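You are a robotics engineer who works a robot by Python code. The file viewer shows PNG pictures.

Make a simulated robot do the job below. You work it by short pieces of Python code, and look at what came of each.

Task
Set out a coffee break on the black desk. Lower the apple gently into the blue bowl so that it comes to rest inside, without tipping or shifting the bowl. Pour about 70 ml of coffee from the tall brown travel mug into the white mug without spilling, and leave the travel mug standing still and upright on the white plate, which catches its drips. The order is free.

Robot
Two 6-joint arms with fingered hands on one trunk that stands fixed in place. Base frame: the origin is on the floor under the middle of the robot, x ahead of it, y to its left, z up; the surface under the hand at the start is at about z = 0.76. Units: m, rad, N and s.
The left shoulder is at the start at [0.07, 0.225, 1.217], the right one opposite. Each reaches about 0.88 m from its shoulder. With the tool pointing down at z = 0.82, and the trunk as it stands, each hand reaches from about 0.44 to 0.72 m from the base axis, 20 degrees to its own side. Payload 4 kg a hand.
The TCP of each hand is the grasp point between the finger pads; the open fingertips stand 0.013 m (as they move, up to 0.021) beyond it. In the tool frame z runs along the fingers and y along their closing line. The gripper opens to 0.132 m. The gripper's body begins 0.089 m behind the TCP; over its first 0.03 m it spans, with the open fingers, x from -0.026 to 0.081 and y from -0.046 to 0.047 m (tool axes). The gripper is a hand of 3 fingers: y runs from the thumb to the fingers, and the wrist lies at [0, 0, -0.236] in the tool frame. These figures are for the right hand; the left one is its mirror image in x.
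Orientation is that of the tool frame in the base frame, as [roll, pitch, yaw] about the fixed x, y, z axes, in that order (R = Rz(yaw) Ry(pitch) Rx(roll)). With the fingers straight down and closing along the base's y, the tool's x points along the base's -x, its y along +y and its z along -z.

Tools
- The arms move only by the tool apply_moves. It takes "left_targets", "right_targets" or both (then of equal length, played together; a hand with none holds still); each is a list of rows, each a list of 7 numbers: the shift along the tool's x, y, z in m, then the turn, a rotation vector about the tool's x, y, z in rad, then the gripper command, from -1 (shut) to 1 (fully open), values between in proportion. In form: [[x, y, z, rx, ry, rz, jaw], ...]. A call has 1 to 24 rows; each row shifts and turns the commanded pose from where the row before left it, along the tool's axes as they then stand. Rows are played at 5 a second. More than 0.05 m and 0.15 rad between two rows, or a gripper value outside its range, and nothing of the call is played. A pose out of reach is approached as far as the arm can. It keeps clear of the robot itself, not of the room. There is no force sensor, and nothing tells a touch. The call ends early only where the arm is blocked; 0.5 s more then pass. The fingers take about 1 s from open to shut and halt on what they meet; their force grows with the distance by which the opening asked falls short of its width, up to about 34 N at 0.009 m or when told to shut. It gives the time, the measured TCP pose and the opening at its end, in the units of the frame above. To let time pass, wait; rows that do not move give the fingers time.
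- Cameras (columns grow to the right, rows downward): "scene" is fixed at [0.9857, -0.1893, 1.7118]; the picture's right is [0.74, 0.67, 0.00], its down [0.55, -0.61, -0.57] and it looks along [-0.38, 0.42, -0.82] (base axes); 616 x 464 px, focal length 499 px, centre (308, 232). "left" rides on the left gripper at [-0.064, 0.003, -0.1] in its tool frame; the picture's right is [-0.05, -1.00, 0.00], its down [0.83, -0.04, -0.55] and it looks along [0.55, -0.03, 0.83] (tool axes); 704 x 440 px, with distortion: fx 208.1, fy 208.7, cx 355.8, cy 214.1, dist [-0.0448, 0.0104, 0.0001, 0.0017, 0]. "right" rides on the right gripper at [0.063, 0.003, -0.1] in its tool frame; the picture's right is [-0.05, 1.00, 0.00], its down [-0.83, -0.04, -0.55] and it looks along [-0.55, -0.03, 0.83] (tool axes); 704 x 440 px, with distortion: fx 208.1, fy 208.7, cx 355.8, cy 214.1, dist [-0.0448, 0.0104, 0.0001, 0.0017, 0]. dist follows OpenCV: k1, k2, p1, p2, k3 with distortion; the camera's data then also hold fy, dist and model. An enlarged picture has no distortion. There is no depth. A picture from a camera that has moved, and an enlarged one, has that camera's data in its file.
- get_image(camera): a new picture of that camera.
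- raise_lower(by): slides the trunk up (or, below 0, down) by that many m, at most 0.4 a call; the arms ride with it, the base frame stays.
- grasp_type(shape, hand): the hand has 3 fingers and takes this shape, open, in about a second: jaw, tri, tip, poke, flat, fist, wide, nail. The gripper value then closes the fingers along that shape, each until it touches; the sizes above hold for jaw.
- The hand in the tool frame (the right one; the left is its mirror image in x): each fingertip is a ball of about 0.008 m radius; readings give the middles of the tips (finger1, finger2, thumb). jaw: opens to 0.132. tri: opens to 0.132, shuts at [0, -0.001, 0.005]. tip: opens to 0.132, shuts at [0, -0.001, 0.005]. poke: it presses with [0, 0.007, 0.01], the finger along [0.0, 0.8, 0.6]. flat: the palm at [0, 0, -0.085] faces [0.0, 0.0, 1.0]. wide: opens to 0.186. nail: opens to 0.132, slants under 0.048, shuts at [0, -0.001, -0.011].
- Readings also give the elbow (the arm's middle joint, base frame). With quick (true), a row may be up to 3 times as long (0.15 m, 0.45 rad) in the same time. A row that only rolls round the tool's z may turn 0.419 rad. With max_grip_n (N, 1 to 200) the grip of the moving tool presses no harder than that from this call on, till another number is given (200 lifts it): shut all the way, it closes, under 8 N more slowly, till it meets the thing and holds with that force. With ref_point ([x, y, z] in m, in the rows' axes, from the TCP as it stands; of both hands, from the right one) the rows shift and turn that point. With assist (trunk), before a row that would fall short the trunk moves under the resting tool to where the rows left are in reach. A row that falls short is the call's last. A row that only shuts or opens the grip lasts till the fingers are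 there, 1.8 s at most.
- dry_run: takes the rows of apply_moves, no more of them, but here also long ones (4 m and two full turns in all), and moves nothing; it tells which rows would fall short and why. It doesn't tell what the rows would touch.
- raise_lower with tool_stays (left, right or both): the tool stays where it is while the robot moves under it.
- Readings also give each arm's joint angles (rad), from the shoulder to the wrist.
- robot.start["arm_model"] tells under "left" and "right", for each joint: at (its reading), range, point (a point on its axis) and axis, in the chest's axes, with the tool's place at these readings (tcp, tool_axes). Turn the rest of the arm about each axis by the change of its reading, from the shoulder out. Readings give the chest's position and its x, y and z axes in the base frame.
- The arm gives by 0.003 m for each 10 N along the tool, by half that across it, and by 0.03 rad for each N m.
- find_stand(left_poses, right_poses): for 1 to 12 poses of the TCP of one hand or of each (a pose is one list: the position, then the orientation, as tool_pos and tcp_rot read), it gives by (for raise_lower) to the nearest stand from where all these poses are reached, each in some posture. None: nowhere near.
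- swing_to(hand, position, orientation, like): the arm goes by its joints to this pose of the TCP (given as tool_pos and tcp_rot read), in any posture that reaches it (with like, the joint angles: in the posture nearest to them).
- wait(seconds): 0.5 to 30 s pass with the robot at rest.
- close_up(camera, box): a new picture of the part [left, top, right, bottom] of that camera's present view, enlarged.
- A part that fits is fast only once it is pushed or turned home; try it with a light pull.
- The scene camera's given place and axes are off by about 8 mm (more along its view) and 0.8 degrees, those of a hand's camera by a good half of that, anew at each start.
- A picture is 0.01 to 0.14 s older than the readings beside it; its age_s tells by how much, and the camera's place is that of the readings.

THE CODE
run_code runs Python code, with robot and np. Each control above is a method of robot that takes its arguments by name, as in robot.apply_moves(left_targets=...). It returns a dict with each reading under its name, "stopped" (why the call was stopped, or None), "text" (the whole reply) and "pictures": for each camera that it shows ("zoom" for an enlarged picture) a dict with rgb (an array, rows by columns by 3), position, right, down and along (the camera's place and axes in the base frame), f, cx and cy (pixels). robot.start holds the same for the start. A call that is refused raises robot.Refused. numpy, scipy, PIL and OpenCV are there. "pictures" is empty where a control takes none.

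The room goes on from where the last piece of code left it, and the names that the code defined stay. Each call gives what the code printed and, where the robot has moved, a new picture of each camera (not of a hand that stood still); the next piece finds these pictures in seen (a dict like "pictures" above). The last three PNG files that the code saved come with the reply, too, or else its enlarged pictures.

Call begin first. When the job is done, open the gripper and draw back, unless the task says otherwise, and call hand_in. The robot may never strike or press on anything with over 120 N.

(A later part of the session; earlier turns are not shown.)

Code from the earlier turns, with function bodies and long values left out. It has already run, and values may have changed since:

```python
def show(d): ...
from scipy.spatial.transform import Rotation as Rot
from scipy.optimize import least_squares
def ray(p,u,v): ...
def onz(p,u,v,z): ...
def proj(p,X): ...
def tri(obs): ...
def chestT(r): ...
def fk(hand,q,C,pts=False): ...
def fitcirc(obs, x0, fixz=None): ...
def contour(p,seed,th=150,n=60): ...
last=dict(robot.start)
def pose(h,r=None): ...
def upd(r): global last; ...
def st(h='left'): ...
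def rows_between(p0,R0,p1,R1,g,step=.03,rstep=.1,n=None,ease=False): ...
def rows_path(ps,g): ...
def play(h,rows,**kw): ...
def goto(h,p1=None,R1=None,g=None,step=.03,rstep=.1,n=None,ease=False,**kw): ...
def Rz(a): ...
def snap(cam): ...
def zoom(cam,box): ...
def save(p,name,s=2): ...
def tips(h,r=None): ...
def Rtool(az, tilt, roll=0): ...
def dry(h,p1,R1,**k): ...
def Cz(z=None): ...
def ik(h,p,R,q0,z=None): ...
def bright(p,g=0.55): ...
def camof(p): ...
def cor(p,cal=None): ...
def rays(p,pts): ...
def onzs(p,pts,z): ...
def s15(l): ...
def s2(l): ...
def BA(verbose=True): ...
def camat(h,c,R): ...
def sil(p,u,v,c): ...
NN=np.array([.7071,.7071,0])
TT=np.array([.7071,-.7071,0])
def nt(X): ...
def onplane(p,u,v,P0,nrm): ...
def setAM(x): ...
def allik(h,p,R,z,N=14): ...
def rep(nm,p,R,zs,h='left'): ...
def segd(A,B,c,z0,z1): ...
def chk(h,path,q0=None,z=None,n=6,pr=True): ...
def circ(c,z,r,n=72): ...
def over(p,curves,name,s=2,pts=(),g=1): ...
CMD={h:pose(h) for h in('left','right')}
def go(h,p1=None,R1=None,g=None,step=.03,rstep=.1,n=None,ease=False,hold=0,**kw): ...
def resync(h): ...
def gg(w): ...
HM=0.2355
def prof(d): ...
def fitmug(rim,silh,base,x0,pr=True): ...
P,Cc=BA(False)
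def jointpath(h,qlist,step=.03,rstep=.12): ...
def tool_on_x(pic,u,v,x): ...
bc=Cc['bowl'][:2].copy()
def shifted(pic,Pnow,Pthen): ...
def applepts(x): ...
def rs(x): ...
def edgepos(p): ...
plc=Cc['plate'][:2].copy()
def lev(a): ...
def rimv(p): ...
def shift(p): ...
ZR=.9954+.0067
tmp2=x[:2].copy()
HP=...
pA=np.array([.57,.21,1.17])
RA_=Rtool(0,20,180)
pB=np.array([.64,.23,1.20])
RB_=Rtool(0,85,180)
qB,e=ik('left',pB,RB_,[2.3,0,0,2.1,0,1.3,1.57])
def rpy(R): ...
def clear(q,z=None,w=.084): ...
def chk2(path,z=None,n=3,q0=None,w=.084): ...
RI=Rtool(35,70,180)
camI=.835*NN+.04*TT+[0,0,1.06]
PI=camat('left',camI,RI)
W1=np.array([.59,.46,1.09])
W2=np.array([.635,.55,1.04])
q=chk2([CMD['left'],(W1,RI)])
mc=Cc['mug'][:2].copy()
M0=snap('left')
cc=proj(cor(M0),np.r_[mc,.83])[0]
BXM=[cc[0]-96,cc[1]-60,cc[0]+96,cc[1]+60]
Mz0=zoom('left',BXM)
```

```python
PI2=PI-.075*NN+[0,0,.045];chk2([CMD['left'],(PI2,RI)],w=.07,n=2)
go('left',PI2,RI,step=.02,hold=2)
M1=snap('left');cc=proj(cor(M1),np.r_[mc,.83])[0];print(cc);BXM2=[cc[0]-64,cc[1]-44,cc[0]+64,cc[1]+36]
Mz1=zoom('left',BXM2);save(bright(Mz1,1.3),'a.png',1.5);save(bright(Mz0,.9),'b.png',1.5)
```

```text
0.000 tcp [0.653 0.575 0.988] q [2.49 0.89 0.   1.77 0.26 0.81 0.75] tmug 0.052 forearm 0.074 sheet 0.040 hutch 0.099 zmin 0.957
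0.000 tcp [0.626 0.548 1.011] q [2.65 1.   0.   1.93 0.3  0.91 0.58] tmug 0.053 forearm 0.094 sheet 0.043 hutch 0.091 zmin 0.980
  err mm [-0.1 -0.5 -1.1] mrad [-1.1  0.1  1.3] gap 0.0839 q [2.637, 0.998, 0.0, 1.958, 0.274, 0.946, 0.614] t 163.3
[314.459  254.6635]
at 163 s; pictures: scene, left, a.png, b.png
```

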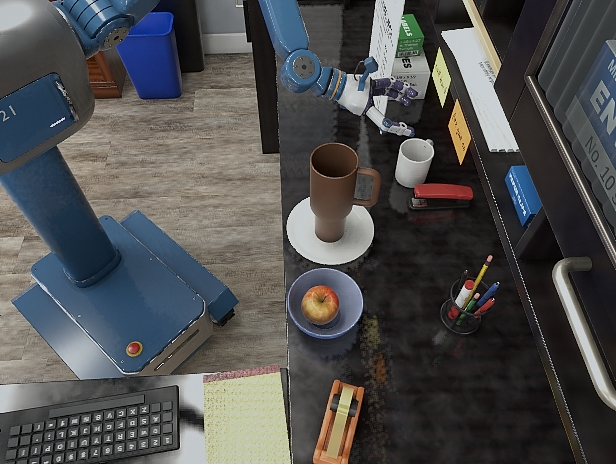

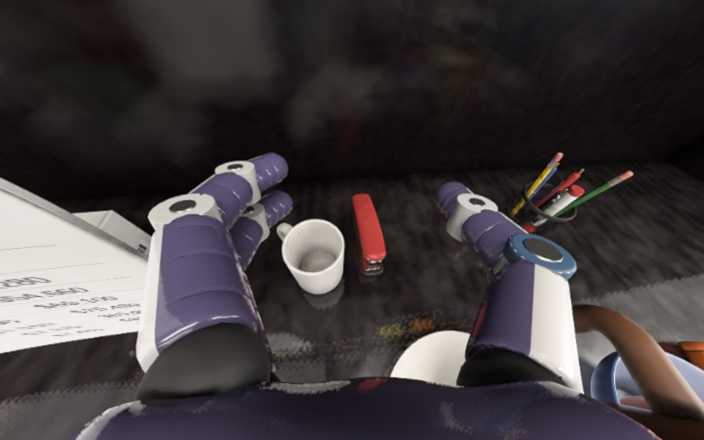

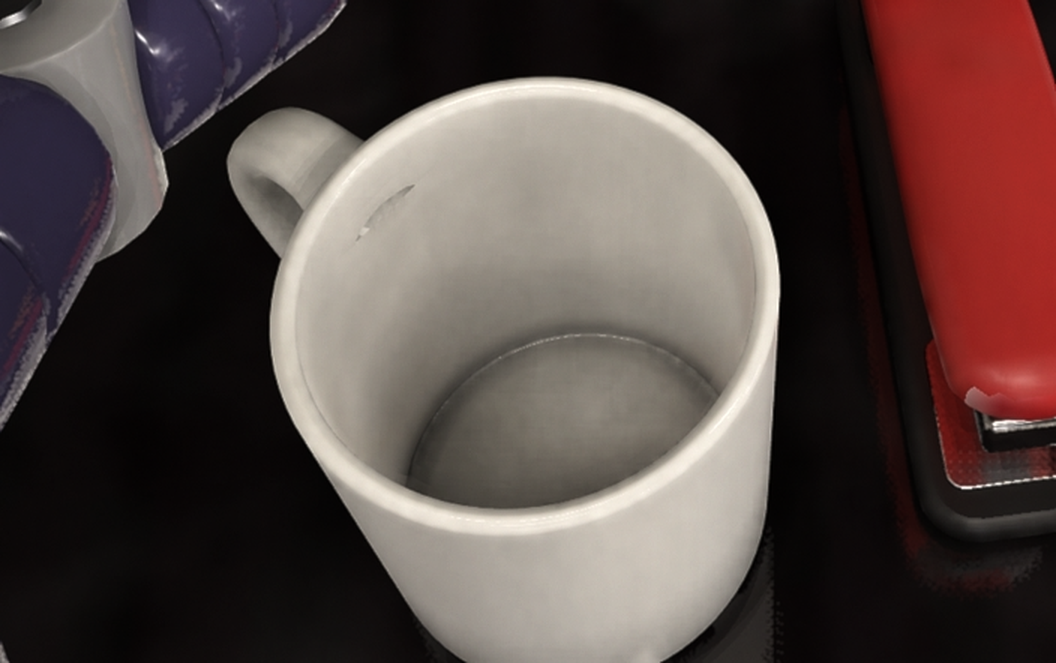

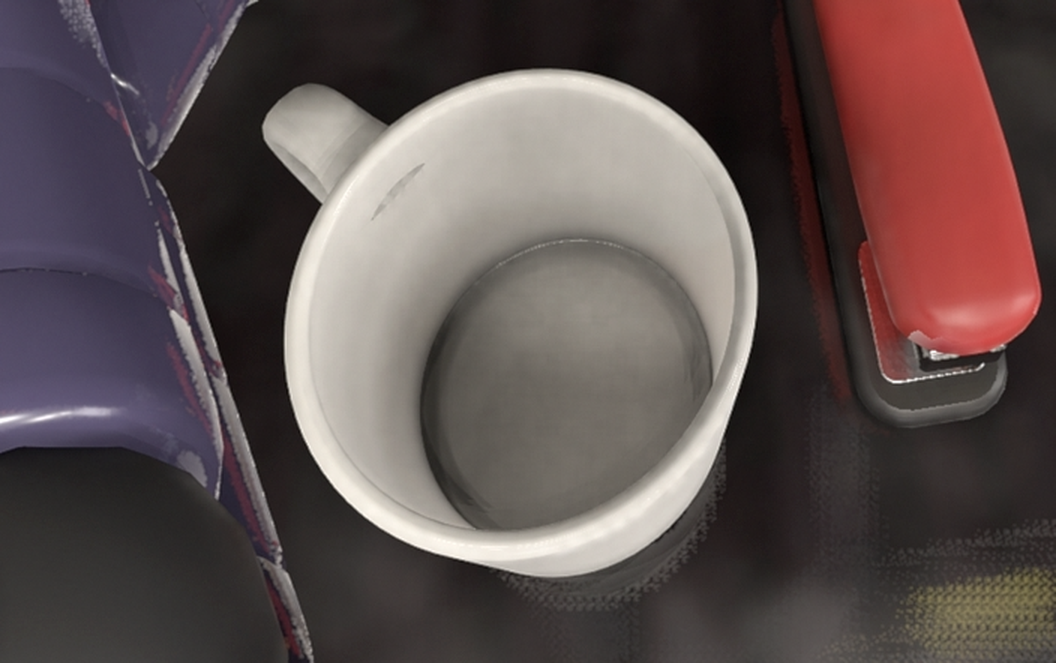

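```python
ZM=.855
def inside(pic,rim,ring,r=None,pr=True):
    q=cor(pic);x=fitcirc([(q,rim)],[*mc,ZM,.04],fixz=ZM-.001)[0];c=x[:2]
    def f(y):
        X=onzs(q,ring,y[0]);return np.hypot(*(X[:,:2]-c).T)-(y[1] if r is None else r)
    s=least_squares(f,[.77,.034])
    if pr: print('rim',c,'r %.4f'%x[3],'ring z %.4f r %.4f rms %.4f'%(s.x[0],s.x[1] if r is None else r,np.std(s.fun)))
    return s.x
rim0=s15([(285,345),(297,260),(328,195),(388,125),(460,84),(545,68),(630,86),(700,135),(745,205),(758,285),(748,360),(320,470),(385,535),(440,553),(295,410)])
fl0=s15([(420,400),(432,338),(470,282),(525,249),(580,240),(640,256),(690,300),(712,365),(432,470),(470,525)])
rim1=s15([(270,325),(282,255),(305,208),(365,140),(450,93),(550,76),(650,95),(725,145),(768,215),(780,280),(280,385),(775,330)])
fl1=s15([(408,478),(425,425),(470,377),(530,343),(595,334),(660,349),(715,392)])
inside(Mz0,rim0,fl0);inside(Mz1,rim1,fl1)
print(fitcirc([(cor(Mz0),rim0),(cor(Mz1),rim1)],[*mc,ZM,.04]),fitcirc([(cor(Mz0),fl0),(cor(Mz1),fl1)],[*mc,.77,.034]))
in0=s15([(308,345),(320,420),(365,490),(430,522),(490,531),(560,522),(640,482),(700,410),(730,340),(736,280),(722,205)])
in1=s15([(296,335),(312,400),(360,462),(430,498),(500,509),(570,503),(650,466),(715,402),(748,335),(755,275),(745,220)])
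for z in(.853,.851): print('inner rim',fitcirc([(cor(Mz0),in0)],[*mc,ZM,.04],fixz=z),fitcirc([(cor(Mz1),in1)],[*mc,ZM,.04],fixz=z))
```

```text
rim [0.6353 0.6183] r 0.0401 ring z 0.7683 r 0.0339 rms 0.0004
rim [0.6373 0.619 ] r 0.0401 ring z 0.7656 r 0.0343 rms 0.0002
(array([0.6345, 0.6157, 0.8622, 0.0386]), np.float64(0.0003873452968848149)) (array([0.635 , 0.6169, 0.7736, 0.0333]), np.float64(0.0004341996548653085))
inner rim (array([0.635 , 0.6186, 2.0864, 0.0365]), np.float64(0.00033997281256493864)) (array([0.6366, 0.6188, 0.855 , 0.0364]), np.float64(0.00019410563136291865))
inner rim (array([0.6353, 0.6191, 0.8455, 0.0369]), np.float64(0.00034338174452712677)) (array([0.6372, 0.6196, 0.855 , 0.0367]), np.float64(0.00019568654968432977))
at 163 s; pictures: none, as the robot has not moved
```

```python
def rin(d): return np.interp(d,[0,.140,.150,.166,.231],[.0443,.0435,.041,.0332,.0322])
dd=np.linspace(0,.231,700)
def Vret(th,head=0):
    t=np.radians(th);r=rin(dd)
    # height of the free surface above the axis, across the section
    y=-.0443+dd/np.tan(t)+head/np.sin(t);h=np.clip(y/r,-1,1)
    A=r*r*(np.arccos(-h)+h*np.sqrt(1-h*h));return np.trapezoid(A,dd)*1e6
print([(th,round(Vret(th)),round(Vret(th,.002))) for th in (78,80,81,82,83,84,85,86,87,88,89)])
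print('V0 ~',np.pi*.0325**2*(.0335-.0045)*1e6)
RS=Rtool(30,90,180);zs=RS[:,2];PG=np.r_[tmp2,ZR-.066]-.001*zs
path=[CMD['left'],([.585,.47,1.07],RI),(PG-.035*zs+[0,0,.12],RS),(PG-.035*zs,RS),(PG,RS)]
for z in (1.15,1.10):
    print(z);chk2(path,z=z)
```

```text
[(78, 240, 270), (80, 175, 204), (81, 145, 173), (82, 116, 142), (83, 89, 114), (84, 65, 87), (85, 43, 63), (86, 25, 43), (87, 14, 26), (88, 6, 16), (89, 2, 9)]
V0 ~ 96.23090997027236
1.15
0.000 tcp [0.613 0.522 1.03 ] q [2.75 1.01 0.   2.03 0.36 0.99 0.51] tmug 0.030 forearm 0.110 sheet 0.042 hutch 0.087 zmin 1.000
0.000 tcp [0.599 0.496 1.05 ] q [2.82 0.99 0.   2.12 0.42 1.05 0.48] tmug 0.034 forearm 0.130 sheet 0.056 hutch 0.095 zmin 1.019
0.000 tcp [0.585 0.47  1.07 ] q [2.88 0.93 0.   2.2  0.49 1.1  0.5 ] tmug 0.041 forearm 0.154 sheet 0.071 hutch 0.114 zmin 1.039
0.000 tcp [0.577 0.425 1.065] q [2.76 0.68 0.   2.3  0.38 1.22 0.85] tmug 0.033 forearm 0.152 sheet 0.114 hutch 0.135 zmin 1.028
0.000 tcp [0.569 0.38  1.061] q [2.63 0.34 0.   2.36 0.4  1.36 1.22] tmug 0.030 forearm 0.160 sheet 0.158 hutch 0.158 zmin 1.012
0.000 tcp [0.562 0.336 1.056] q [ 2.51 -0.05  0.    2.38  0.55  1.45  1.54] tmug 0.047 forearm 0.178 sheet 0.204 hutch 0.187 zmin 0.996
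0.000 tcp [0.562 0.336 1.016] q [ 2.37 -0.04  0.    2.33  0.55  1.54  1.58] tmug 0.014 forearm 0.172 sheet 0.204 hutch 0.216 zmin 0.956
0.000 tcp [0.562 0.336 0.976] q [ 2.22 -0.03  0.    2.27  0.55  1.61  1.62] tmug 0.000 forearm 0.171 sheet 0.204 hutch 0.247 zmin 0.916
0.000 tcp [0.562 0.336 0.936] q [ 2.09 -0.03  0.    2.19  0.55  1.67  1.64] tmug 0.000 forearm 0.170 sheet 0.204 hutch 0.281 zmin 0.876
0.000 tcp [0.572 0.342 0.936] q [2.09 0.01 0.   2.16 0.52 1.65 1.61] tmug 0.000 forearm 0.159 sheet 0.198 hutch 0.275 zmin 0.876
0.000 tcp [0.582 0.347 0.936] q [2.08 0.04 0.   2.13 0.49 1.64 1.58] tmug 0.000 forearm 0.148 sheet 0.193 hutch 0.270 zmin 0.876
0.000 tcp [0.592 0.353 0.936] q [2.08 0.07 0.   2.1  0.46 1.62 1.55] tmug 0.000 forearm 0.136 sheet 0.189 hutch 0.266 zmin 0.876
1.1
0.000 tcp [0.613 0.522 1.03 ] q [2.89 1.03 0.   2.04 0.49 0.97 0.34] tmug 0.030 forearm 0.110 sheet 0.042 hutch 0.087 zmin 1.000
0.000 tcp [0.599 0.496 1.05 ] q [2.96 0.99 0.   2.12 0.55 1.03 0.34] tmug 0.034 forearm 0.130 sheet 0.056 hutch 0.095 zmin 1.019
0.007 tcp [0.589 0.468 1.067] q [2.97 0.82 0.   2.18 0.64 1.05 0.46] tmug 0.040 forearm 0.146 sheet 0.075 hutch 0.115 zmin 1.036
0.000 tcp [0.577 0.425 1.065] q [2.92 0.69 0.   2.31 0.49 1.14 0.72] tmug 0.033 forearm 0.152 sheet 0.114 hutch 0.135 zmin 1.028
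0.000 tcp [0.569 0.38  1.061] q [2.8  0.36 0.   2.38 0.46 1.25 1.1 ] tmug 0.030 forearm 0.160 sheet 0.158 hutch 0.158 zmin 1.012
0.000 tcp [0.562 0.336 1.056] q [ 2.7  -0.05  0.    2.42  0.56  1.32  1.47] tmug 0.047 forearm 0.178 sheet 0.204 hutch 0.187 zmin 0.996
0.000 tcp [0.562 0.336 1.016] q [ 2.55 -0.05  0.    2.39  0.55  1.43  1.53] tmug 0.014 forearm 0.172 sheet 0.204 hutch 0.216 zmin 0.956
0.000 tcp [0.562 0.336 0.976] q [ 2.4  -0.04  0.    2.35  0.55  1.52  1.57] tmug 0.000 forearm 0.171 sheet 0.204 hutch 0.247 zmin 0.916
0.000 tcp [0.562 0.336 0.936] q [ 2.26 -0.04  0.    2.29  0.55  1.6   1.61] tmug 0.000 forearm 0.171 sheet 0.204 hutch 0.281 zmin 0.876
0.000 tcp [0.572 0.342 0.936] q [2.26 0.01 0.   2.26 0.51 1.59 1.57] tmug 0.000 forearm 0.159 sheet 0.198 hutch 0.275 zmin 0.876
0.000 tcp [0.582 0.347 0.936] q [2.25 0.05 0.   2.23 0.48 1.57 1.54] tmug 0.000 forearm 0.148 sheet 0.193 hutch 0.270 zmin 0.876
0.000 tcp [0.592 0.353 0.936] q [2.25 0.08 0.   2.19 0.45 1.56 1.51] tmug 0.000 forearm 0.136 sheet 0.189 hutch 0.266 zmin 0.876
at 163 s; pictures: none, as the robot has not moved
```

```python
go('left',[.615,.535,1.05],RI,step=.02)
go('left',[.575,.46,1.08],RI,step=.025,g=1)
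go('left',PG-.025*zs+[0,0,.13],RS,step=.025,rstep=.06)
if dry('left',PG-.025*zs,RS):
    go('left',PG-.025*zs+[0,0,.085],step=.02,hold=1)
    Ly=snap('left');over(Ly,[circ(tmp2,ZR,.0475)],'a.png',2,tips('left'))
    RM0=snap('right');RM0['cam']='right';print(proj(RM0,np.r_[mc,.85]),RM0['position'])
```

```text
err mm [-1.4 -2.   0.8] mrad [-2.3  0.5  1.4] gap 0.0839 q [2.813, 1.068, 0.0, 2.04, 0.386, 0.991, 0.421] t 164.3
  err mm [-0.1  0.5 -1.4] mrad [-1.2  1.3  3.2] gap 0.1317 q [2.909, 0.894, 0.0, 2.292, 0.513, 1.157, 0.55] t 165.7
  err mm [-1.7 -1.5 -0.3] mrad [-5.1  2.8  2.4] gap 0.1317 q [2.48, -0.047, 0.0, 2.41, 0.555, 1.504, 1.578] t 167.5
every row is in reach
left fingertips at the last pose, as now bent (base frame): [[0.538, 0.409, 0.948], [0.538, 0.409, 0.924], [0.612, 0.279, 0.935]]
  err mm [-3.  -1.6  1.8] mrad [-4.2  4.   0.4] gap 0.1317 q [2.316, -0.042, 0.0, 2.36, 0.557, 1.606, 1.628] t 168.4
[[294.6656 246.1759]] [0.5643 0.0529 1.6345]
at 168 s; pictures: scene, left, a.png
```

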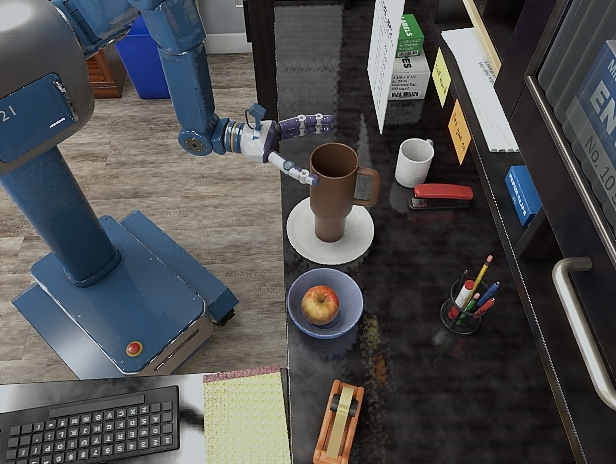

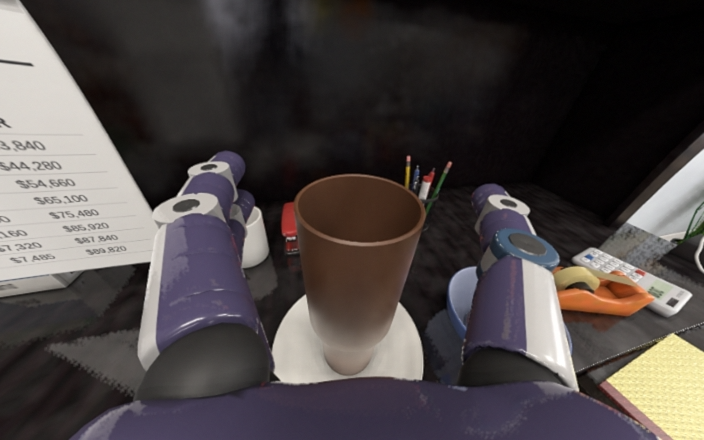

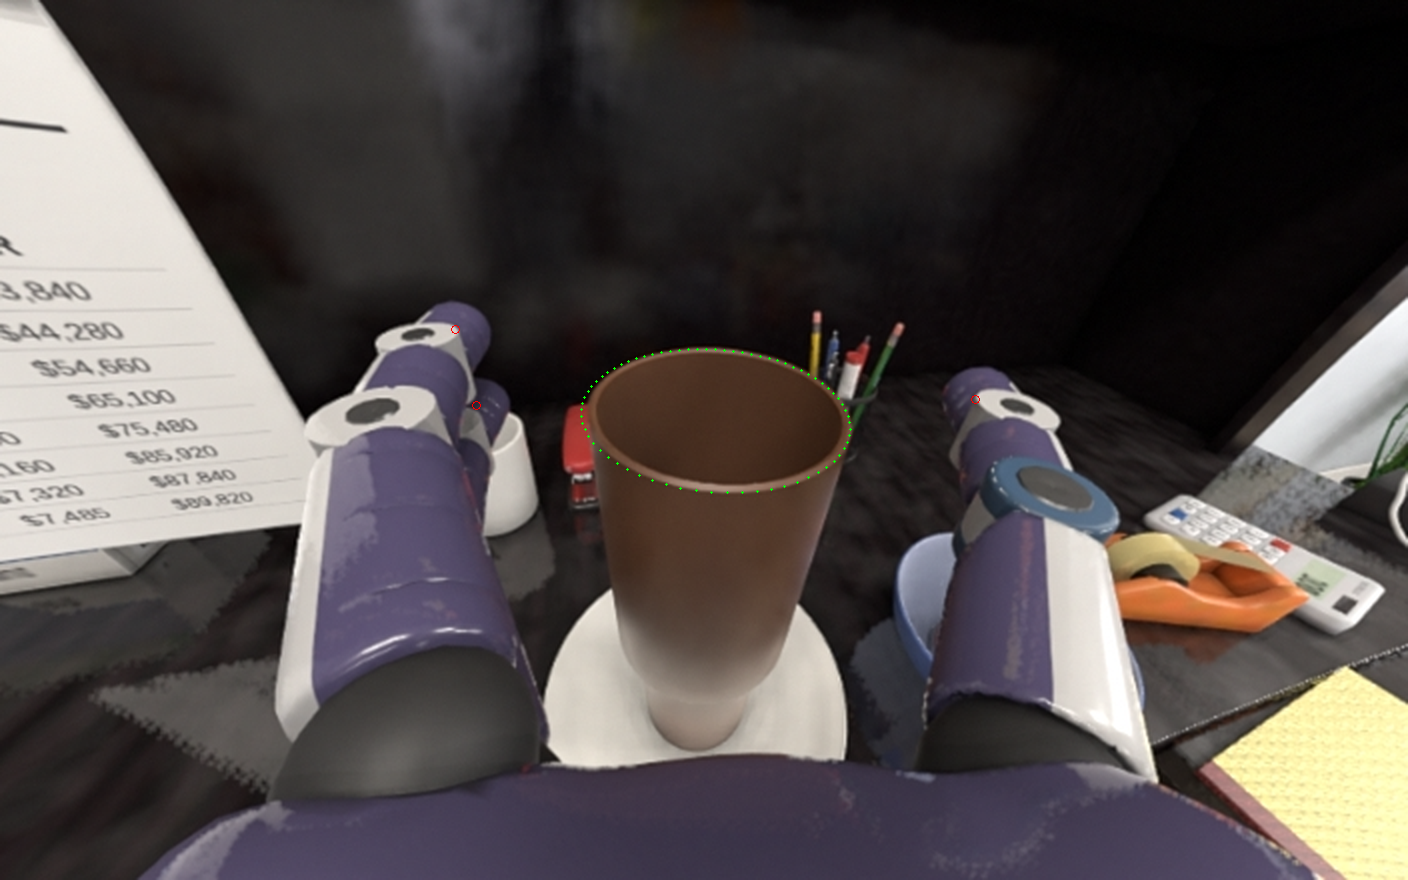

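```python
go('left',PG-.02*zs,step=.015,ease=True)
go('left',PG+.002*zs,n=3,hold=1);st()
print('offset of axis in tool',RS.T@(np.r_[tmp2,PG[2]]-pose('left')[0]))
BXR=[236,210,353,283]
RZ0=zoom('right',BXR);RZ0['cam']='right';save(RZ0,'a.png',1.5)
Si=zoom('scene',[260,110,400,270]);save(Si,'b.png',1.5)
```

```text
err mm [-1.1  0.7 -1.4] mrad [-4.8  3.3  0.4] gap 0.1317 q [2.009, -0.003, 0.0, 2.18, 0.534, 1.73, 1.67] t 170.7
  err mm [-2.1  0.  -0.2] mrad [-4.1  2.5  2.4] gap 0.1317 q [2.016, 0.058, 0.0, 2.122, 0.476, 1.689, 1.611] t 171.9
left t 171.9 pos [0.5915 0.3542 0.9359] x [-0.0025 -0.0041 -1.    ] y [-0.5021  0.8648 -0.0023] z [ 0.8648  0.5021 -0.0042] gap 0.1317 q [2.016, 0.058, 0.0, 2.122, 0.476, 1.689, 1.611] elb [0.3744, 0.2412, 1.2637] chest [0.0215, -0.0004, 1.1513] stopped None
offset of axis in tool [-0.0002 -0.0011  0.0008]
at 172 s; pictures: scene, left, a.png, b.png
```

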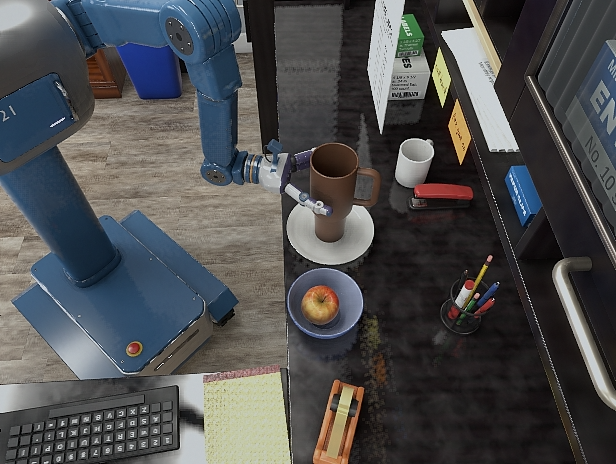

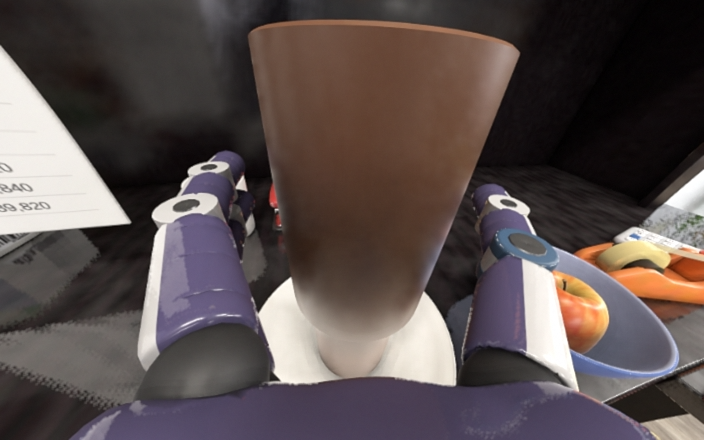

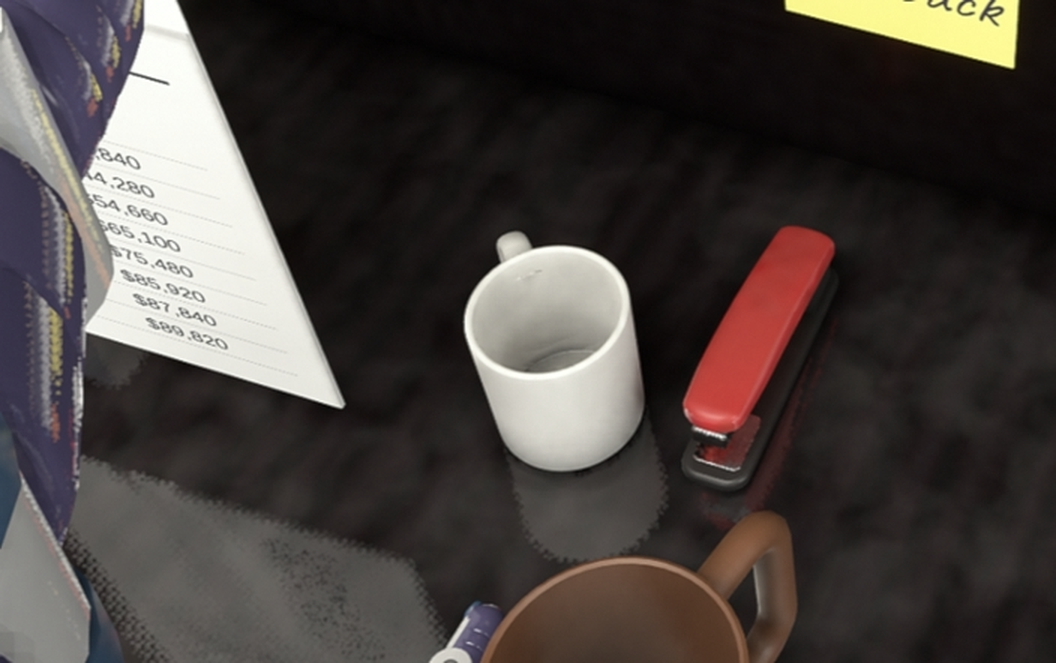

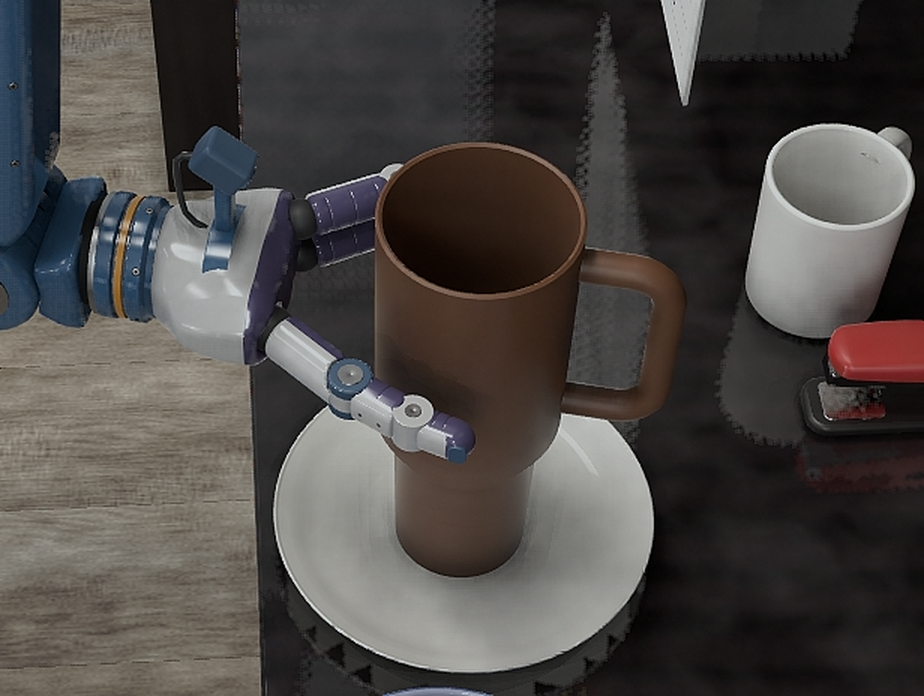

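```python
go('left',CMD['left'][0]+[0,0,.010]-.001*RS[:,1]+.001*zs,n=2,hold=1)
go('left',g=gg(.10),hold=1)
G0=snap('left');G0p=pose('left')
go('left',g=-1,hold=3,max_grip_n=34);print(last['left_fingertips'])
G1=snap('left');GP=pose('left');GCMD=CMD['left'];st()
Sa=zoom('scene',[260,110,400,270])
go('left',CMD['left'][0]+[0,0,.012],n=4,hold=2)
G2=snap('left');Sb=zoom('scene',[260,110,400,270])
save(np.hstack([bright(G)[:,190:560] for G in (G0,G1,G2)]),'a.png',1.3);save(np.hstack([Sa['rgb'],Sb['rgb']]),'b.png',1.2)
```

```text
err mm [-2.7 -0.3 -1.6] mrad [-3.9  2.8  2.4] gap 0.1317 q [2.047, 0.059, 0.0, 2.142, 0.475, 1.679, 1.602] t 172.7
  err mm [-2.8 -0.4 -1.8] mrad [-3.9  2.8  0.4] gap 0.0984 q [2.047, 0.059, 0.0, 2.142, 0.475, 1.679, 1.602] t 174.4
  err mm [-2.6 -0.3 -1.9] mrad [-6.3  2.6  0.4] gap 0.0799 q [2.047, 0.059, 0.0, 2.142, 0.475, 1.679, 1.604] t 176.1
[[-0.0125, 0.0487, 0.0045], [0.0122, 0.0489, 0.0047], [0.0004, -0.0519, 0.0045]]
left t 176.1 pos [0.5924 0.3535 0.9442] x [-0.0026 -0.0063 -1.    ] y [-0.5004  0.8658 -0.0041] z [ 0.8658  0.5003 -0.0054] gap 0.0799 q [2.047, 0.059, 0.0, 2.142, 0.475, 1.679, 1.604] elb [0.3708, 0.2442, 1.2718] chest [0.0217, -0.0004, 1.1513] stopped None
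  err mm [-1.5 -0.6 -1.1] mrad [-2.1  3.2  0.4] gap 0.0801 q [2.086, 0.052, 0.0, 2.166, 0.48, 1.667, 1.593] t 177.8
at 178 s; pictures: scene, left, a.png, b.png
```

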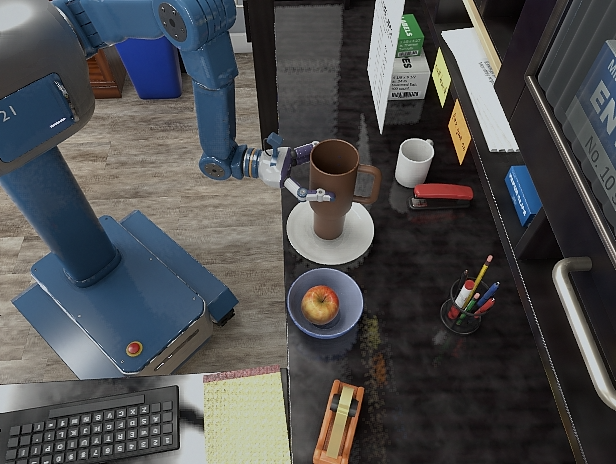

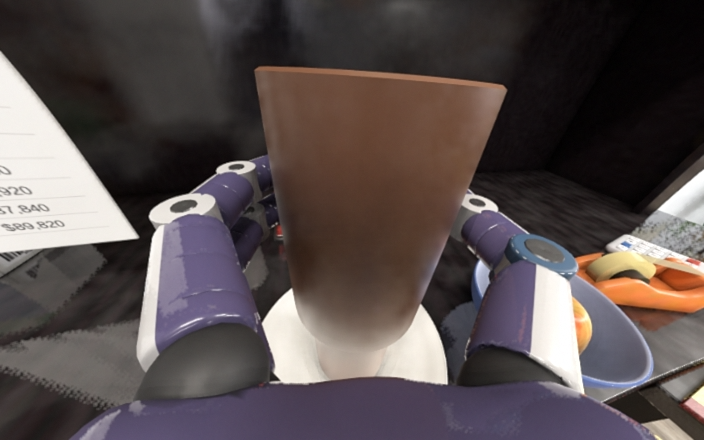

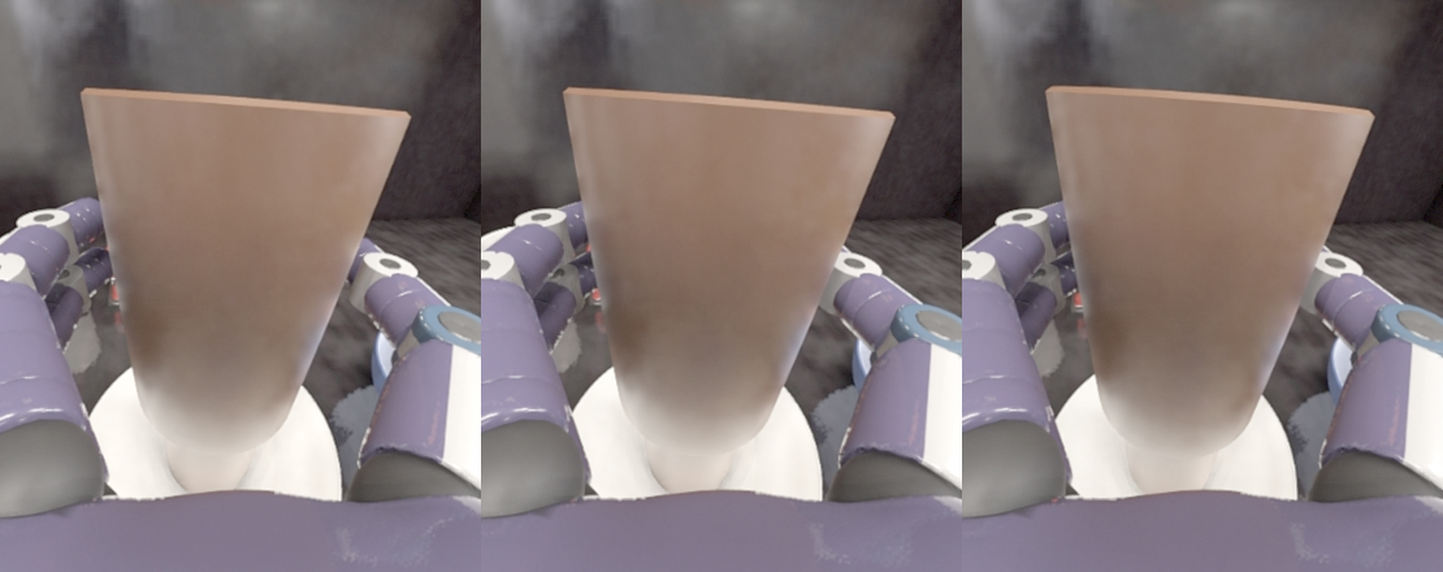

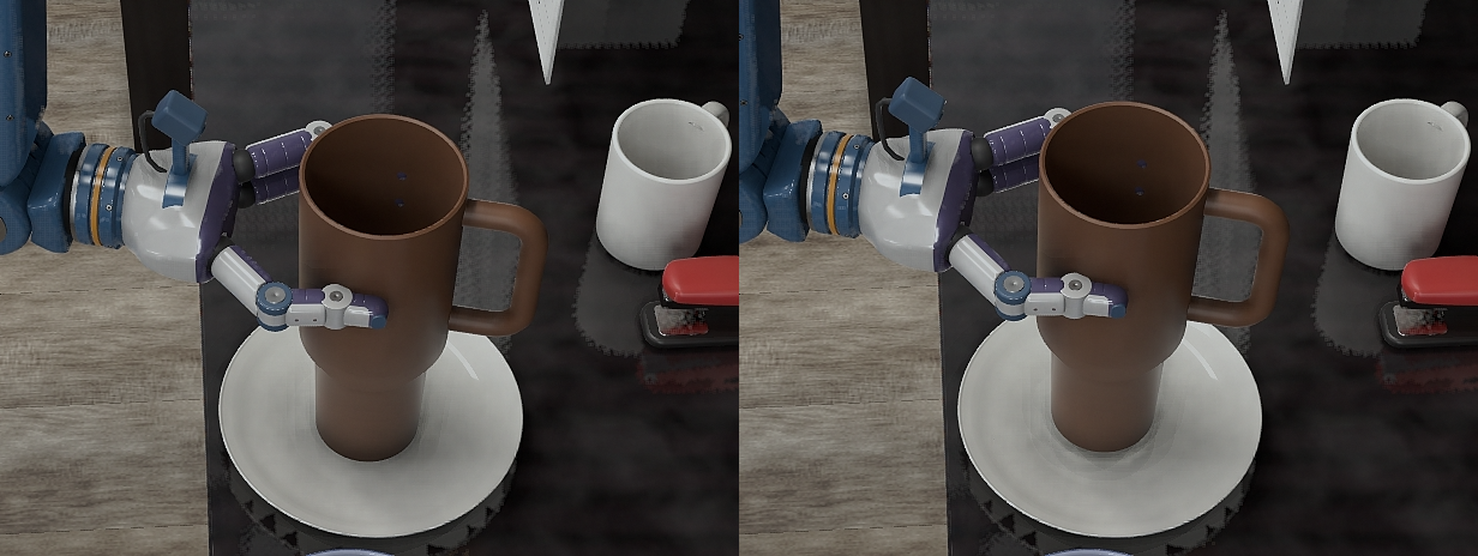

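```python
cT=GP[1].T@(np.r_[tmp2,ZR]-GP[0]);aT=GP[1].T@np.array([0,0,1.]);print(cT,aT)
def mugframe(aT):
    y=np.array([0,1.,0]);y=y-aT*(y@aT);y/=np.linalg.norm(y);return np.stack([y,np.cross(aT,y),aT],1)  # pour dir, side, axis (in tool)
def ppose(L,th,az=45):
    F=mugframe(aT);b=np.radians(az+90);t=np.radians(th);u=np.array([np.cos(b),np.sin(b),0]);k=np.array([0,0,1.])
    a=u*np.sin(t)+k*np.cos(t);e=u*np.cos(t)-k*np.sin(t);W=np.stack([e,np.cross(a,e),a],1);R=W@F.T
    return np.array(L)-R@(cT+.0465*F[:,0]),R
def lipnow():
    p,R=pose('left');F=mugframe(aT);a=R@aT;e=np.array([0,0,-1.]);e=e-a*(e@a);e/=np.linalg.norm(e)
    return p+R@cT+.0465*e,np.degrees(np.arccos(a[2]))
def W(n,t,z): return n*NN+t*TT+[0,0,z]
mc=np.array([.6352,.6183]);mcn,mct=np.r_[mc,0]@NN,np.r_[mc,0]@TT;print(mcn,mct)
SPH=[([x,.050,.005],.011) for x in(-.013,.013)]+[([x,.055,-.02],.012) for x in(-.015,.015)]+[([x,.062,-.052],.014) for x in(-.015,.015)]+[([0,-.052,.005],.011),([0,-.066,-.052],.015)]+[([x,y,-.11],.022) for x in(-.01,.01) for y in(-.028,.028)]+[([-.068,0,-.11],.024),([.045,0,-.1],.02),([0,0,-.17],.04),([0,0,-.236],.06)]
def pclear(p,R):
    F=mugframe(aT);an=np.linspace(0,2*np.pi,24,endpoint=False)
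    M=np.array([cT-aT*d+prof(d)*(F[:,0]*np.cos(a)+F[:,1]*np.sin(a)) for d in np.linspace(0,HM,30) for a in an]+[cT-aT*d+np.array([0,0,.105]) for d in(.02,.07,.12)])
    X=np.concatenate([M,[s[0] for s in SPH]])@R.T+p;r=np.r_[np.zeros(len(M)),[s[1] for s in SPH]];n=X@NN;t=X@TT;z=X[:,2]
    bx=lambda v,a,b:np.maximum(np.maximum(a-v,v-b),0)
    wm=np.hypot(np.maximum(np.hypot(*(X[:,:2]-mc).T)-.0405,0),np.maximum(z-.856,0))-r
    return dict(wmug=wm[:len(M)].min(),wmug_hand=wm[len(M):].min(),stapler=(np.sqrt(bx(n,.865,1.02)**2+bx(t,.078,.12)**2+bx(z,0,.822)**2)-r).min(),sheet=(np.sqrt((n-.813)**2+bx(t,-1,-.062)**2+bx(z,.838,2)**2)-r).min(),
      plate=(np.hypot(np.maximum(np.hypot(*(X[:,:2]-plc).T)-.1,0),bx(z,0,.782))-r).min(),bowl=(np.hypot(np.maximum(np.hypot(*(X[:,:2]-bc).T)-.075,0),bx(z,0,.85))-r).min(),pens=(np.sqrt(bx(n,.87,.99)**2+bx(t,.35,.46)**2+bx(z,0,.94)**2)-r).min(),desk=(z-r).min()-.76)
def pcheck(ps,n=3):
    q=np.array(last['left_joint angles']);p0,R0=ps[0]
    for p1,R1 in ps[1:]:
        rv=Rot.from_matrix(R0.T@R1).as_rotvec()
        for s in np.linspace(0,1,n+1)[1:]:
            p,R=p0+(p1-p0)*s,R0@Rot.from_rotvec(rv*s).as_matrix();q,e=ik('left',p,R,q)
            print('%.3f'%e,np.round(q,2),' '.join('%s %.3f'%kv for kv in pclear(p,R).items()))
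        p0,R0=p1,R1
K1=(CMD['left'][0]+[0,0,.05],CMD['left'][1])
K2=ppose(W(.80,.11,.965),55,40)
K3=ppose(W(mcn,mct+.012,.915),68)
LP=W(mcn,mct+.007,.886)
pcheck([CMD['left'],K1,K2,K3,ppose(LP+[0,0,.004],79),ppose(LP,83),ppose(LP-[0,0,.002],87)])
```

```text
[-0.0579 -0.0003  0.0001] [-1.     -0.0041 -0.0054]
0.8863498499999999 0.011949990000000039
0.000 [2.21 0.09 0.   2.17 0.45 1.57 1.51] wmug 0.184 wmug_hand 0.203 stapler 0.151 sheet 0.212 plate 0.015 bowl 0.098 pens 0.181 desk 0.037
0.000 [2.27 0.09 0.   2.19 0.45 1.55 1.49] wmug 0.189 wmug_hand 0.212 stapler 0.161 sheet 0.212 plate 0.032 bowl 0.100 pens 0.181 desk 0.054
0.000 [2.32 0.1  0.   2.22 0.45 1.52 1.47] wmug 0.191 wmug_hand 0.222 stapler 0.164 sheet 0.212 plate 0.048 bowl 0.100 pens 0.181 desk 0.070
0.000 [2.24 0.15 0.   2.06 0.45 1.49 1.74] wmug 0.181 wmug_hand 0.185 stapler 0.156 sheet 0.195 plate 0.034 bowl 0.053 pens 0.146 desk 0.056
0.000 [2.16 0.18 0.   1.9  0.49 1.42 2.01] wmug 0.168 wmug_hand 0.157 stapler 0.140 sheet 0.177 plate 0.039 bowl 0.032 pens 0.111 desk 0.059
0.000 [2.09 0.2  0.   1.73 0.53 1.32 2.28] wmug 0.138 wmug_hand 0.131 stapler 0.117 sheet 0.172 plate 0.093 bowl 0.047 pens 0.057 desk 0.080
0.000 [2.05 0.3  0.   1.66 0.46 1.31 2.33] wmug 0.101 wmug_hand 0.092 stapler 0.085 sheet 0.143 plate 0.097 bowl 0.086 pens 0.041 desk 0.078
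0.000 [2.01 0.39 0.   1.58 0.4  1.27 2.39] wmug 0.070 wmug_hand 0.057 stapler 0.064 sheet 0.115 plate 0.100 bowl 0.127 pens 0.052 desk 0.078
0.000 [1.96 0.46 0.   1.48 0.36 1.22 2.46] wmug 0.044 wmug_hand 0.025 stapler 0.046 sheet 0.076 plate 0.095 bowl 0.167 pens 0.077 desk 0.078
0.000 [1.95 0.47 0.   1.48 0.35 1.23 2.53] wmug 0.038 wmug_hand 0.019 stapler 0.042 sheet 0.072 plate 0.091 bowl 0.168 pens 0.079 desk 0.084
0.000 [1.94 0.47 0.   1.48 0.35 1.23 2.6 ] wmug 0.032 wmug_hand 0.014 stapler 0.038 sheet 0.067 plate 0.087 bowl 0.170 pens 0.081 desk 0.090
0.000 [1.93 0.48 0.   1.47 0.34 1.24 2.67] wmug 0.027 wmug_hand 0.009 stapler 0.034 sheet 0.063 plate 0.083 bowl 0.172 pens 0.084 desk 0.087
0.000 [1.93 0.48 0.   1.48 0.33 1.24 2.69] wmug 0.026 wmug_hand 0.009 stapler 0.034 sheet 0.062 plate 0.083 bowl 0.173 pens 0.085 desk 0.087
0.000 [1.93 0.49 0.   1.48 0.33 1.24 2.72] wmug 0.026 wmug_hand 0.008 stapler 0.034 sheet 0.061 plate 0.083 bowl 0.174 pens 0.086 desk 0.087
0.000 [1.94 0.49 0.   1.48 0.33 1.24 2.74] wmug 0.025 wmug_hand 0.008 stapler 0.035 sheet 0.060 plate 0.083 bowl 0.175 pens 0.087 desk 0.088
0.000 [1.94 0.49 0.   1.48 0.33 1.24 2.76] wmug 0.026 wmug_hand 0.009 stapler 0.036 sheet 0.059 plate 0.084 bowl 0.176 pens 0.089 desk 0.089
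0.000 [1.94 0.5  0.   1.49 0.32 1.24 2.78] wmug 0.026 wmug_hand 0.009 stapler 0.037 sheet 0.058 plate 0.085 bowl 0.177 pens 0.090 desk 0.090
0.000 [1.95 0.5  0.   1.49 0.32 1.24 2.81] wmug 0.026 wmug_hand 0.010 stapler 0.038 sheet 0.057 plate 0.085 bowl 0.178 pens 0.092 desk 0.091
at 178 s; pictures: none, as the robot has not moved
```

```python
K1=(CMD['left'][0]+[0,0,.06],CMD['left'][1]);K2=ppose(W(.79,.08,.985),55,42)
pcheck([K1,K2,K3],n=3)
go('left',*K1,step=.02,ease=True)
go('left',*K2,n=18,ease=True,hold=1);print(lipnow())
G3=snap('left');Sa=zoom('scene',[320,90,480,250]);RZ=zoom('right',BXR)
save(np.hstack([bright(G)[:,190:560] for G in (G1,G3)]),'a.png',1.6);save(Sa,'b.png',1.5)
```

```text
0.000 [2.29 0.18 0.   2.1  0.45 1.5  1.72] wmug 0.180 wmug_hand 0.190 stapler 0.155 sheet 0.187 plate 0.047 bowl 0.062 pens 0.158 desk 0.069
0.000 [2.23 0.23 0.   1.97 0.47 1.45 1.99] wmug 0.166 wmug_hand 0.157 stapler 0.142 sheet 0.159 plate 0.054 bowl 0.050 pens 0.123 desk 0.076
0.000 [2.18 0.26 0.   1.83 0.51 1.37 2.25] wmug 0.142 wmug_hand 0.130 stapler 0.130 sheet 0.143 plate 0.093 bowl 0.068 pens 0.073 desk 0.100
0.000 [2.11 0.35 0.   1.73 0.44 1.34 2.31] wmug 0.105 wmug_hand 0.092 stapler 0.097 sheet 0.123 plate 0.097 bowl 0.098 pens 0.059 desk 0.092
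0.000 [2.04 0.42 0.   1.62 0.39 1.29 2.38] wmug 0.072 wmug_hand 0.057 stapler 0.071 sheet 0.108 plate 0.106 bowl 0.132 pens 0.062 desk 0.084
0.000 [1.96 0.46 0.   1.48 0.36 1.22 2.46] wmug 0.044 wmug_hand 0.025 stapler 0.046 sheet 0.076 plate 0.095 bowl 0.167 pens 0.077 desk 0.078
  err mm [-0.6 -1.1 -1.7] mrad [-2.   3.2  1.4] gap 0.0801 q [2.293, 0.063, 0.0, 2.269, 0.476, 1.581, 1.532] t 179.3
  err mm [ 0.1 -1.6 -1.1] mrad [-2.2  2.9  0.9] gap 0.0801 q [2.142, 0.243, 0.0, 1.861, 0.525, 1.412, 2.3] t 183.5
(array([0.6153, 0.5005, 0.984 ]), np.float64(54.98427953608762))
at 183 s; pictures: scene, left, a.png, b.png
```

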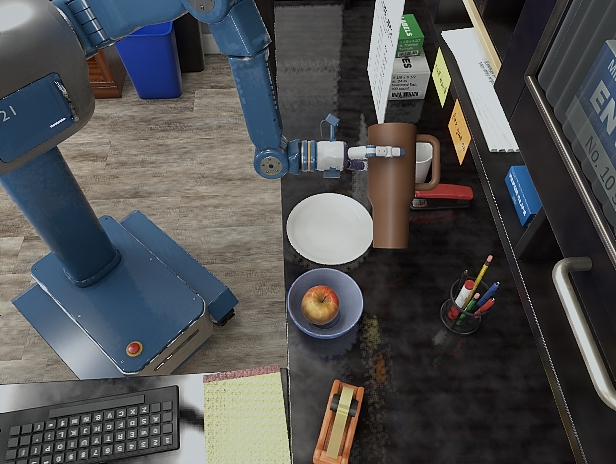

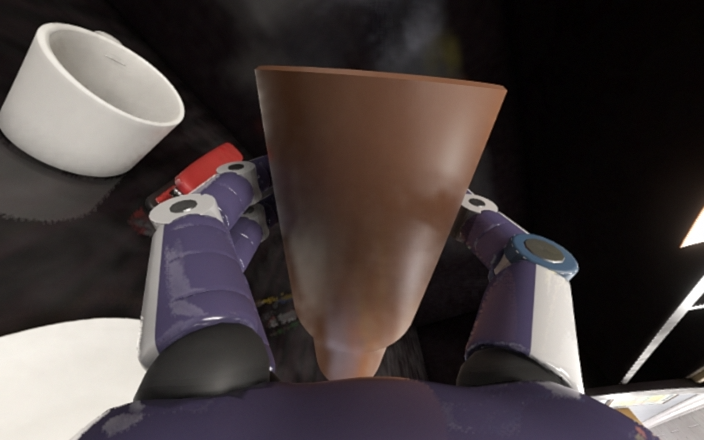

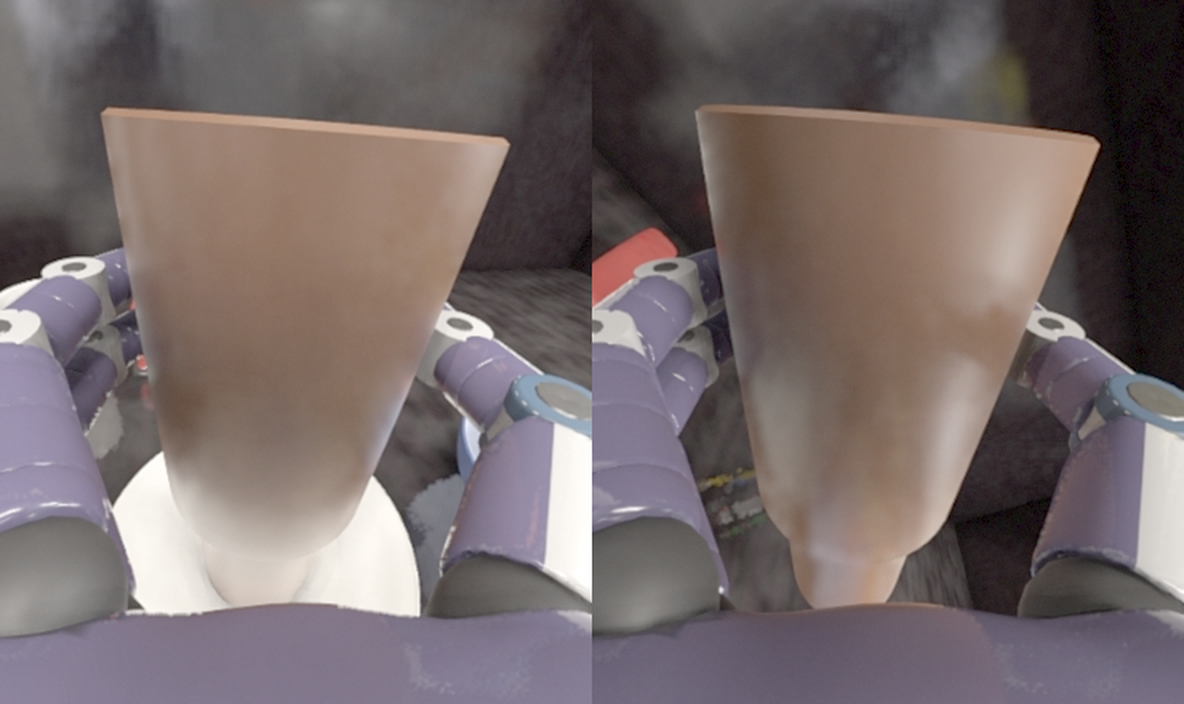

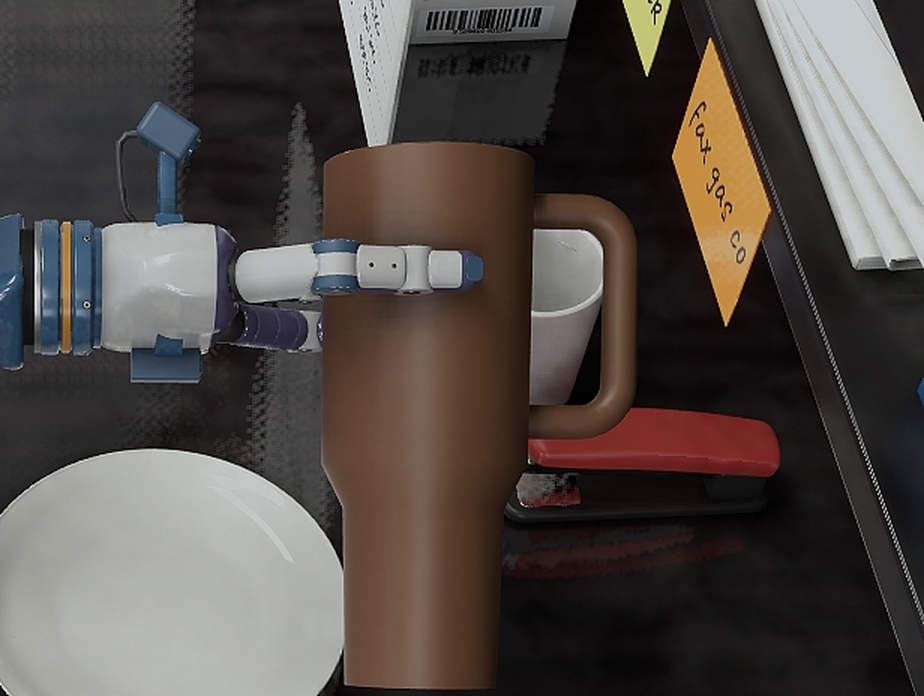

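```python
def mugcurves():
    p,R=pose('left');F=mugframe(aT);an=np.linspace(0,2*np.pi,60)
    return [np.array([cT-aT*d+prof(d)*(F[:,0]*np.cos(a)+F[:,1]*np.sin(a)) for a in an])@R.T+p for d in (0,.14,.165,HM)]
over(Sa,mugcurves(),'c.png',1.5)
go('left',*K3,n=16,ease=True,hold=1);print(lipnow(),nt(lipnow()[0]))
G4=snap('left');L_=lipnow()[0]
over(G4,[circ(mc,.855,.0403),mugcurves()[0],np.array([L_-[0,0,d] for d in np.linspace(0,.06,13)])],'a.png',2,g=.8)
Sa=zoom('scene',[350,100,490,240]);over(Sa,[circ(mc,.855,.0403),mugcurves()[0]],'b.png',1.5)
```

```text
err mm [-2.1 -1.7 -1.9] mrad [ 1.7  7.  -1.3] gap 0.0802 q [1.932, 0.461, 0.0, 1.501, 0.356, 1.26, 2.489] t 187.5
(array([0.6417, 0.6083, 0.9135]), np.float64(67.64702491951716)) n 0.884 t 0.024 z 0.914
at 188 s; pictures: scene, left, c.png, a.png, b.png
```

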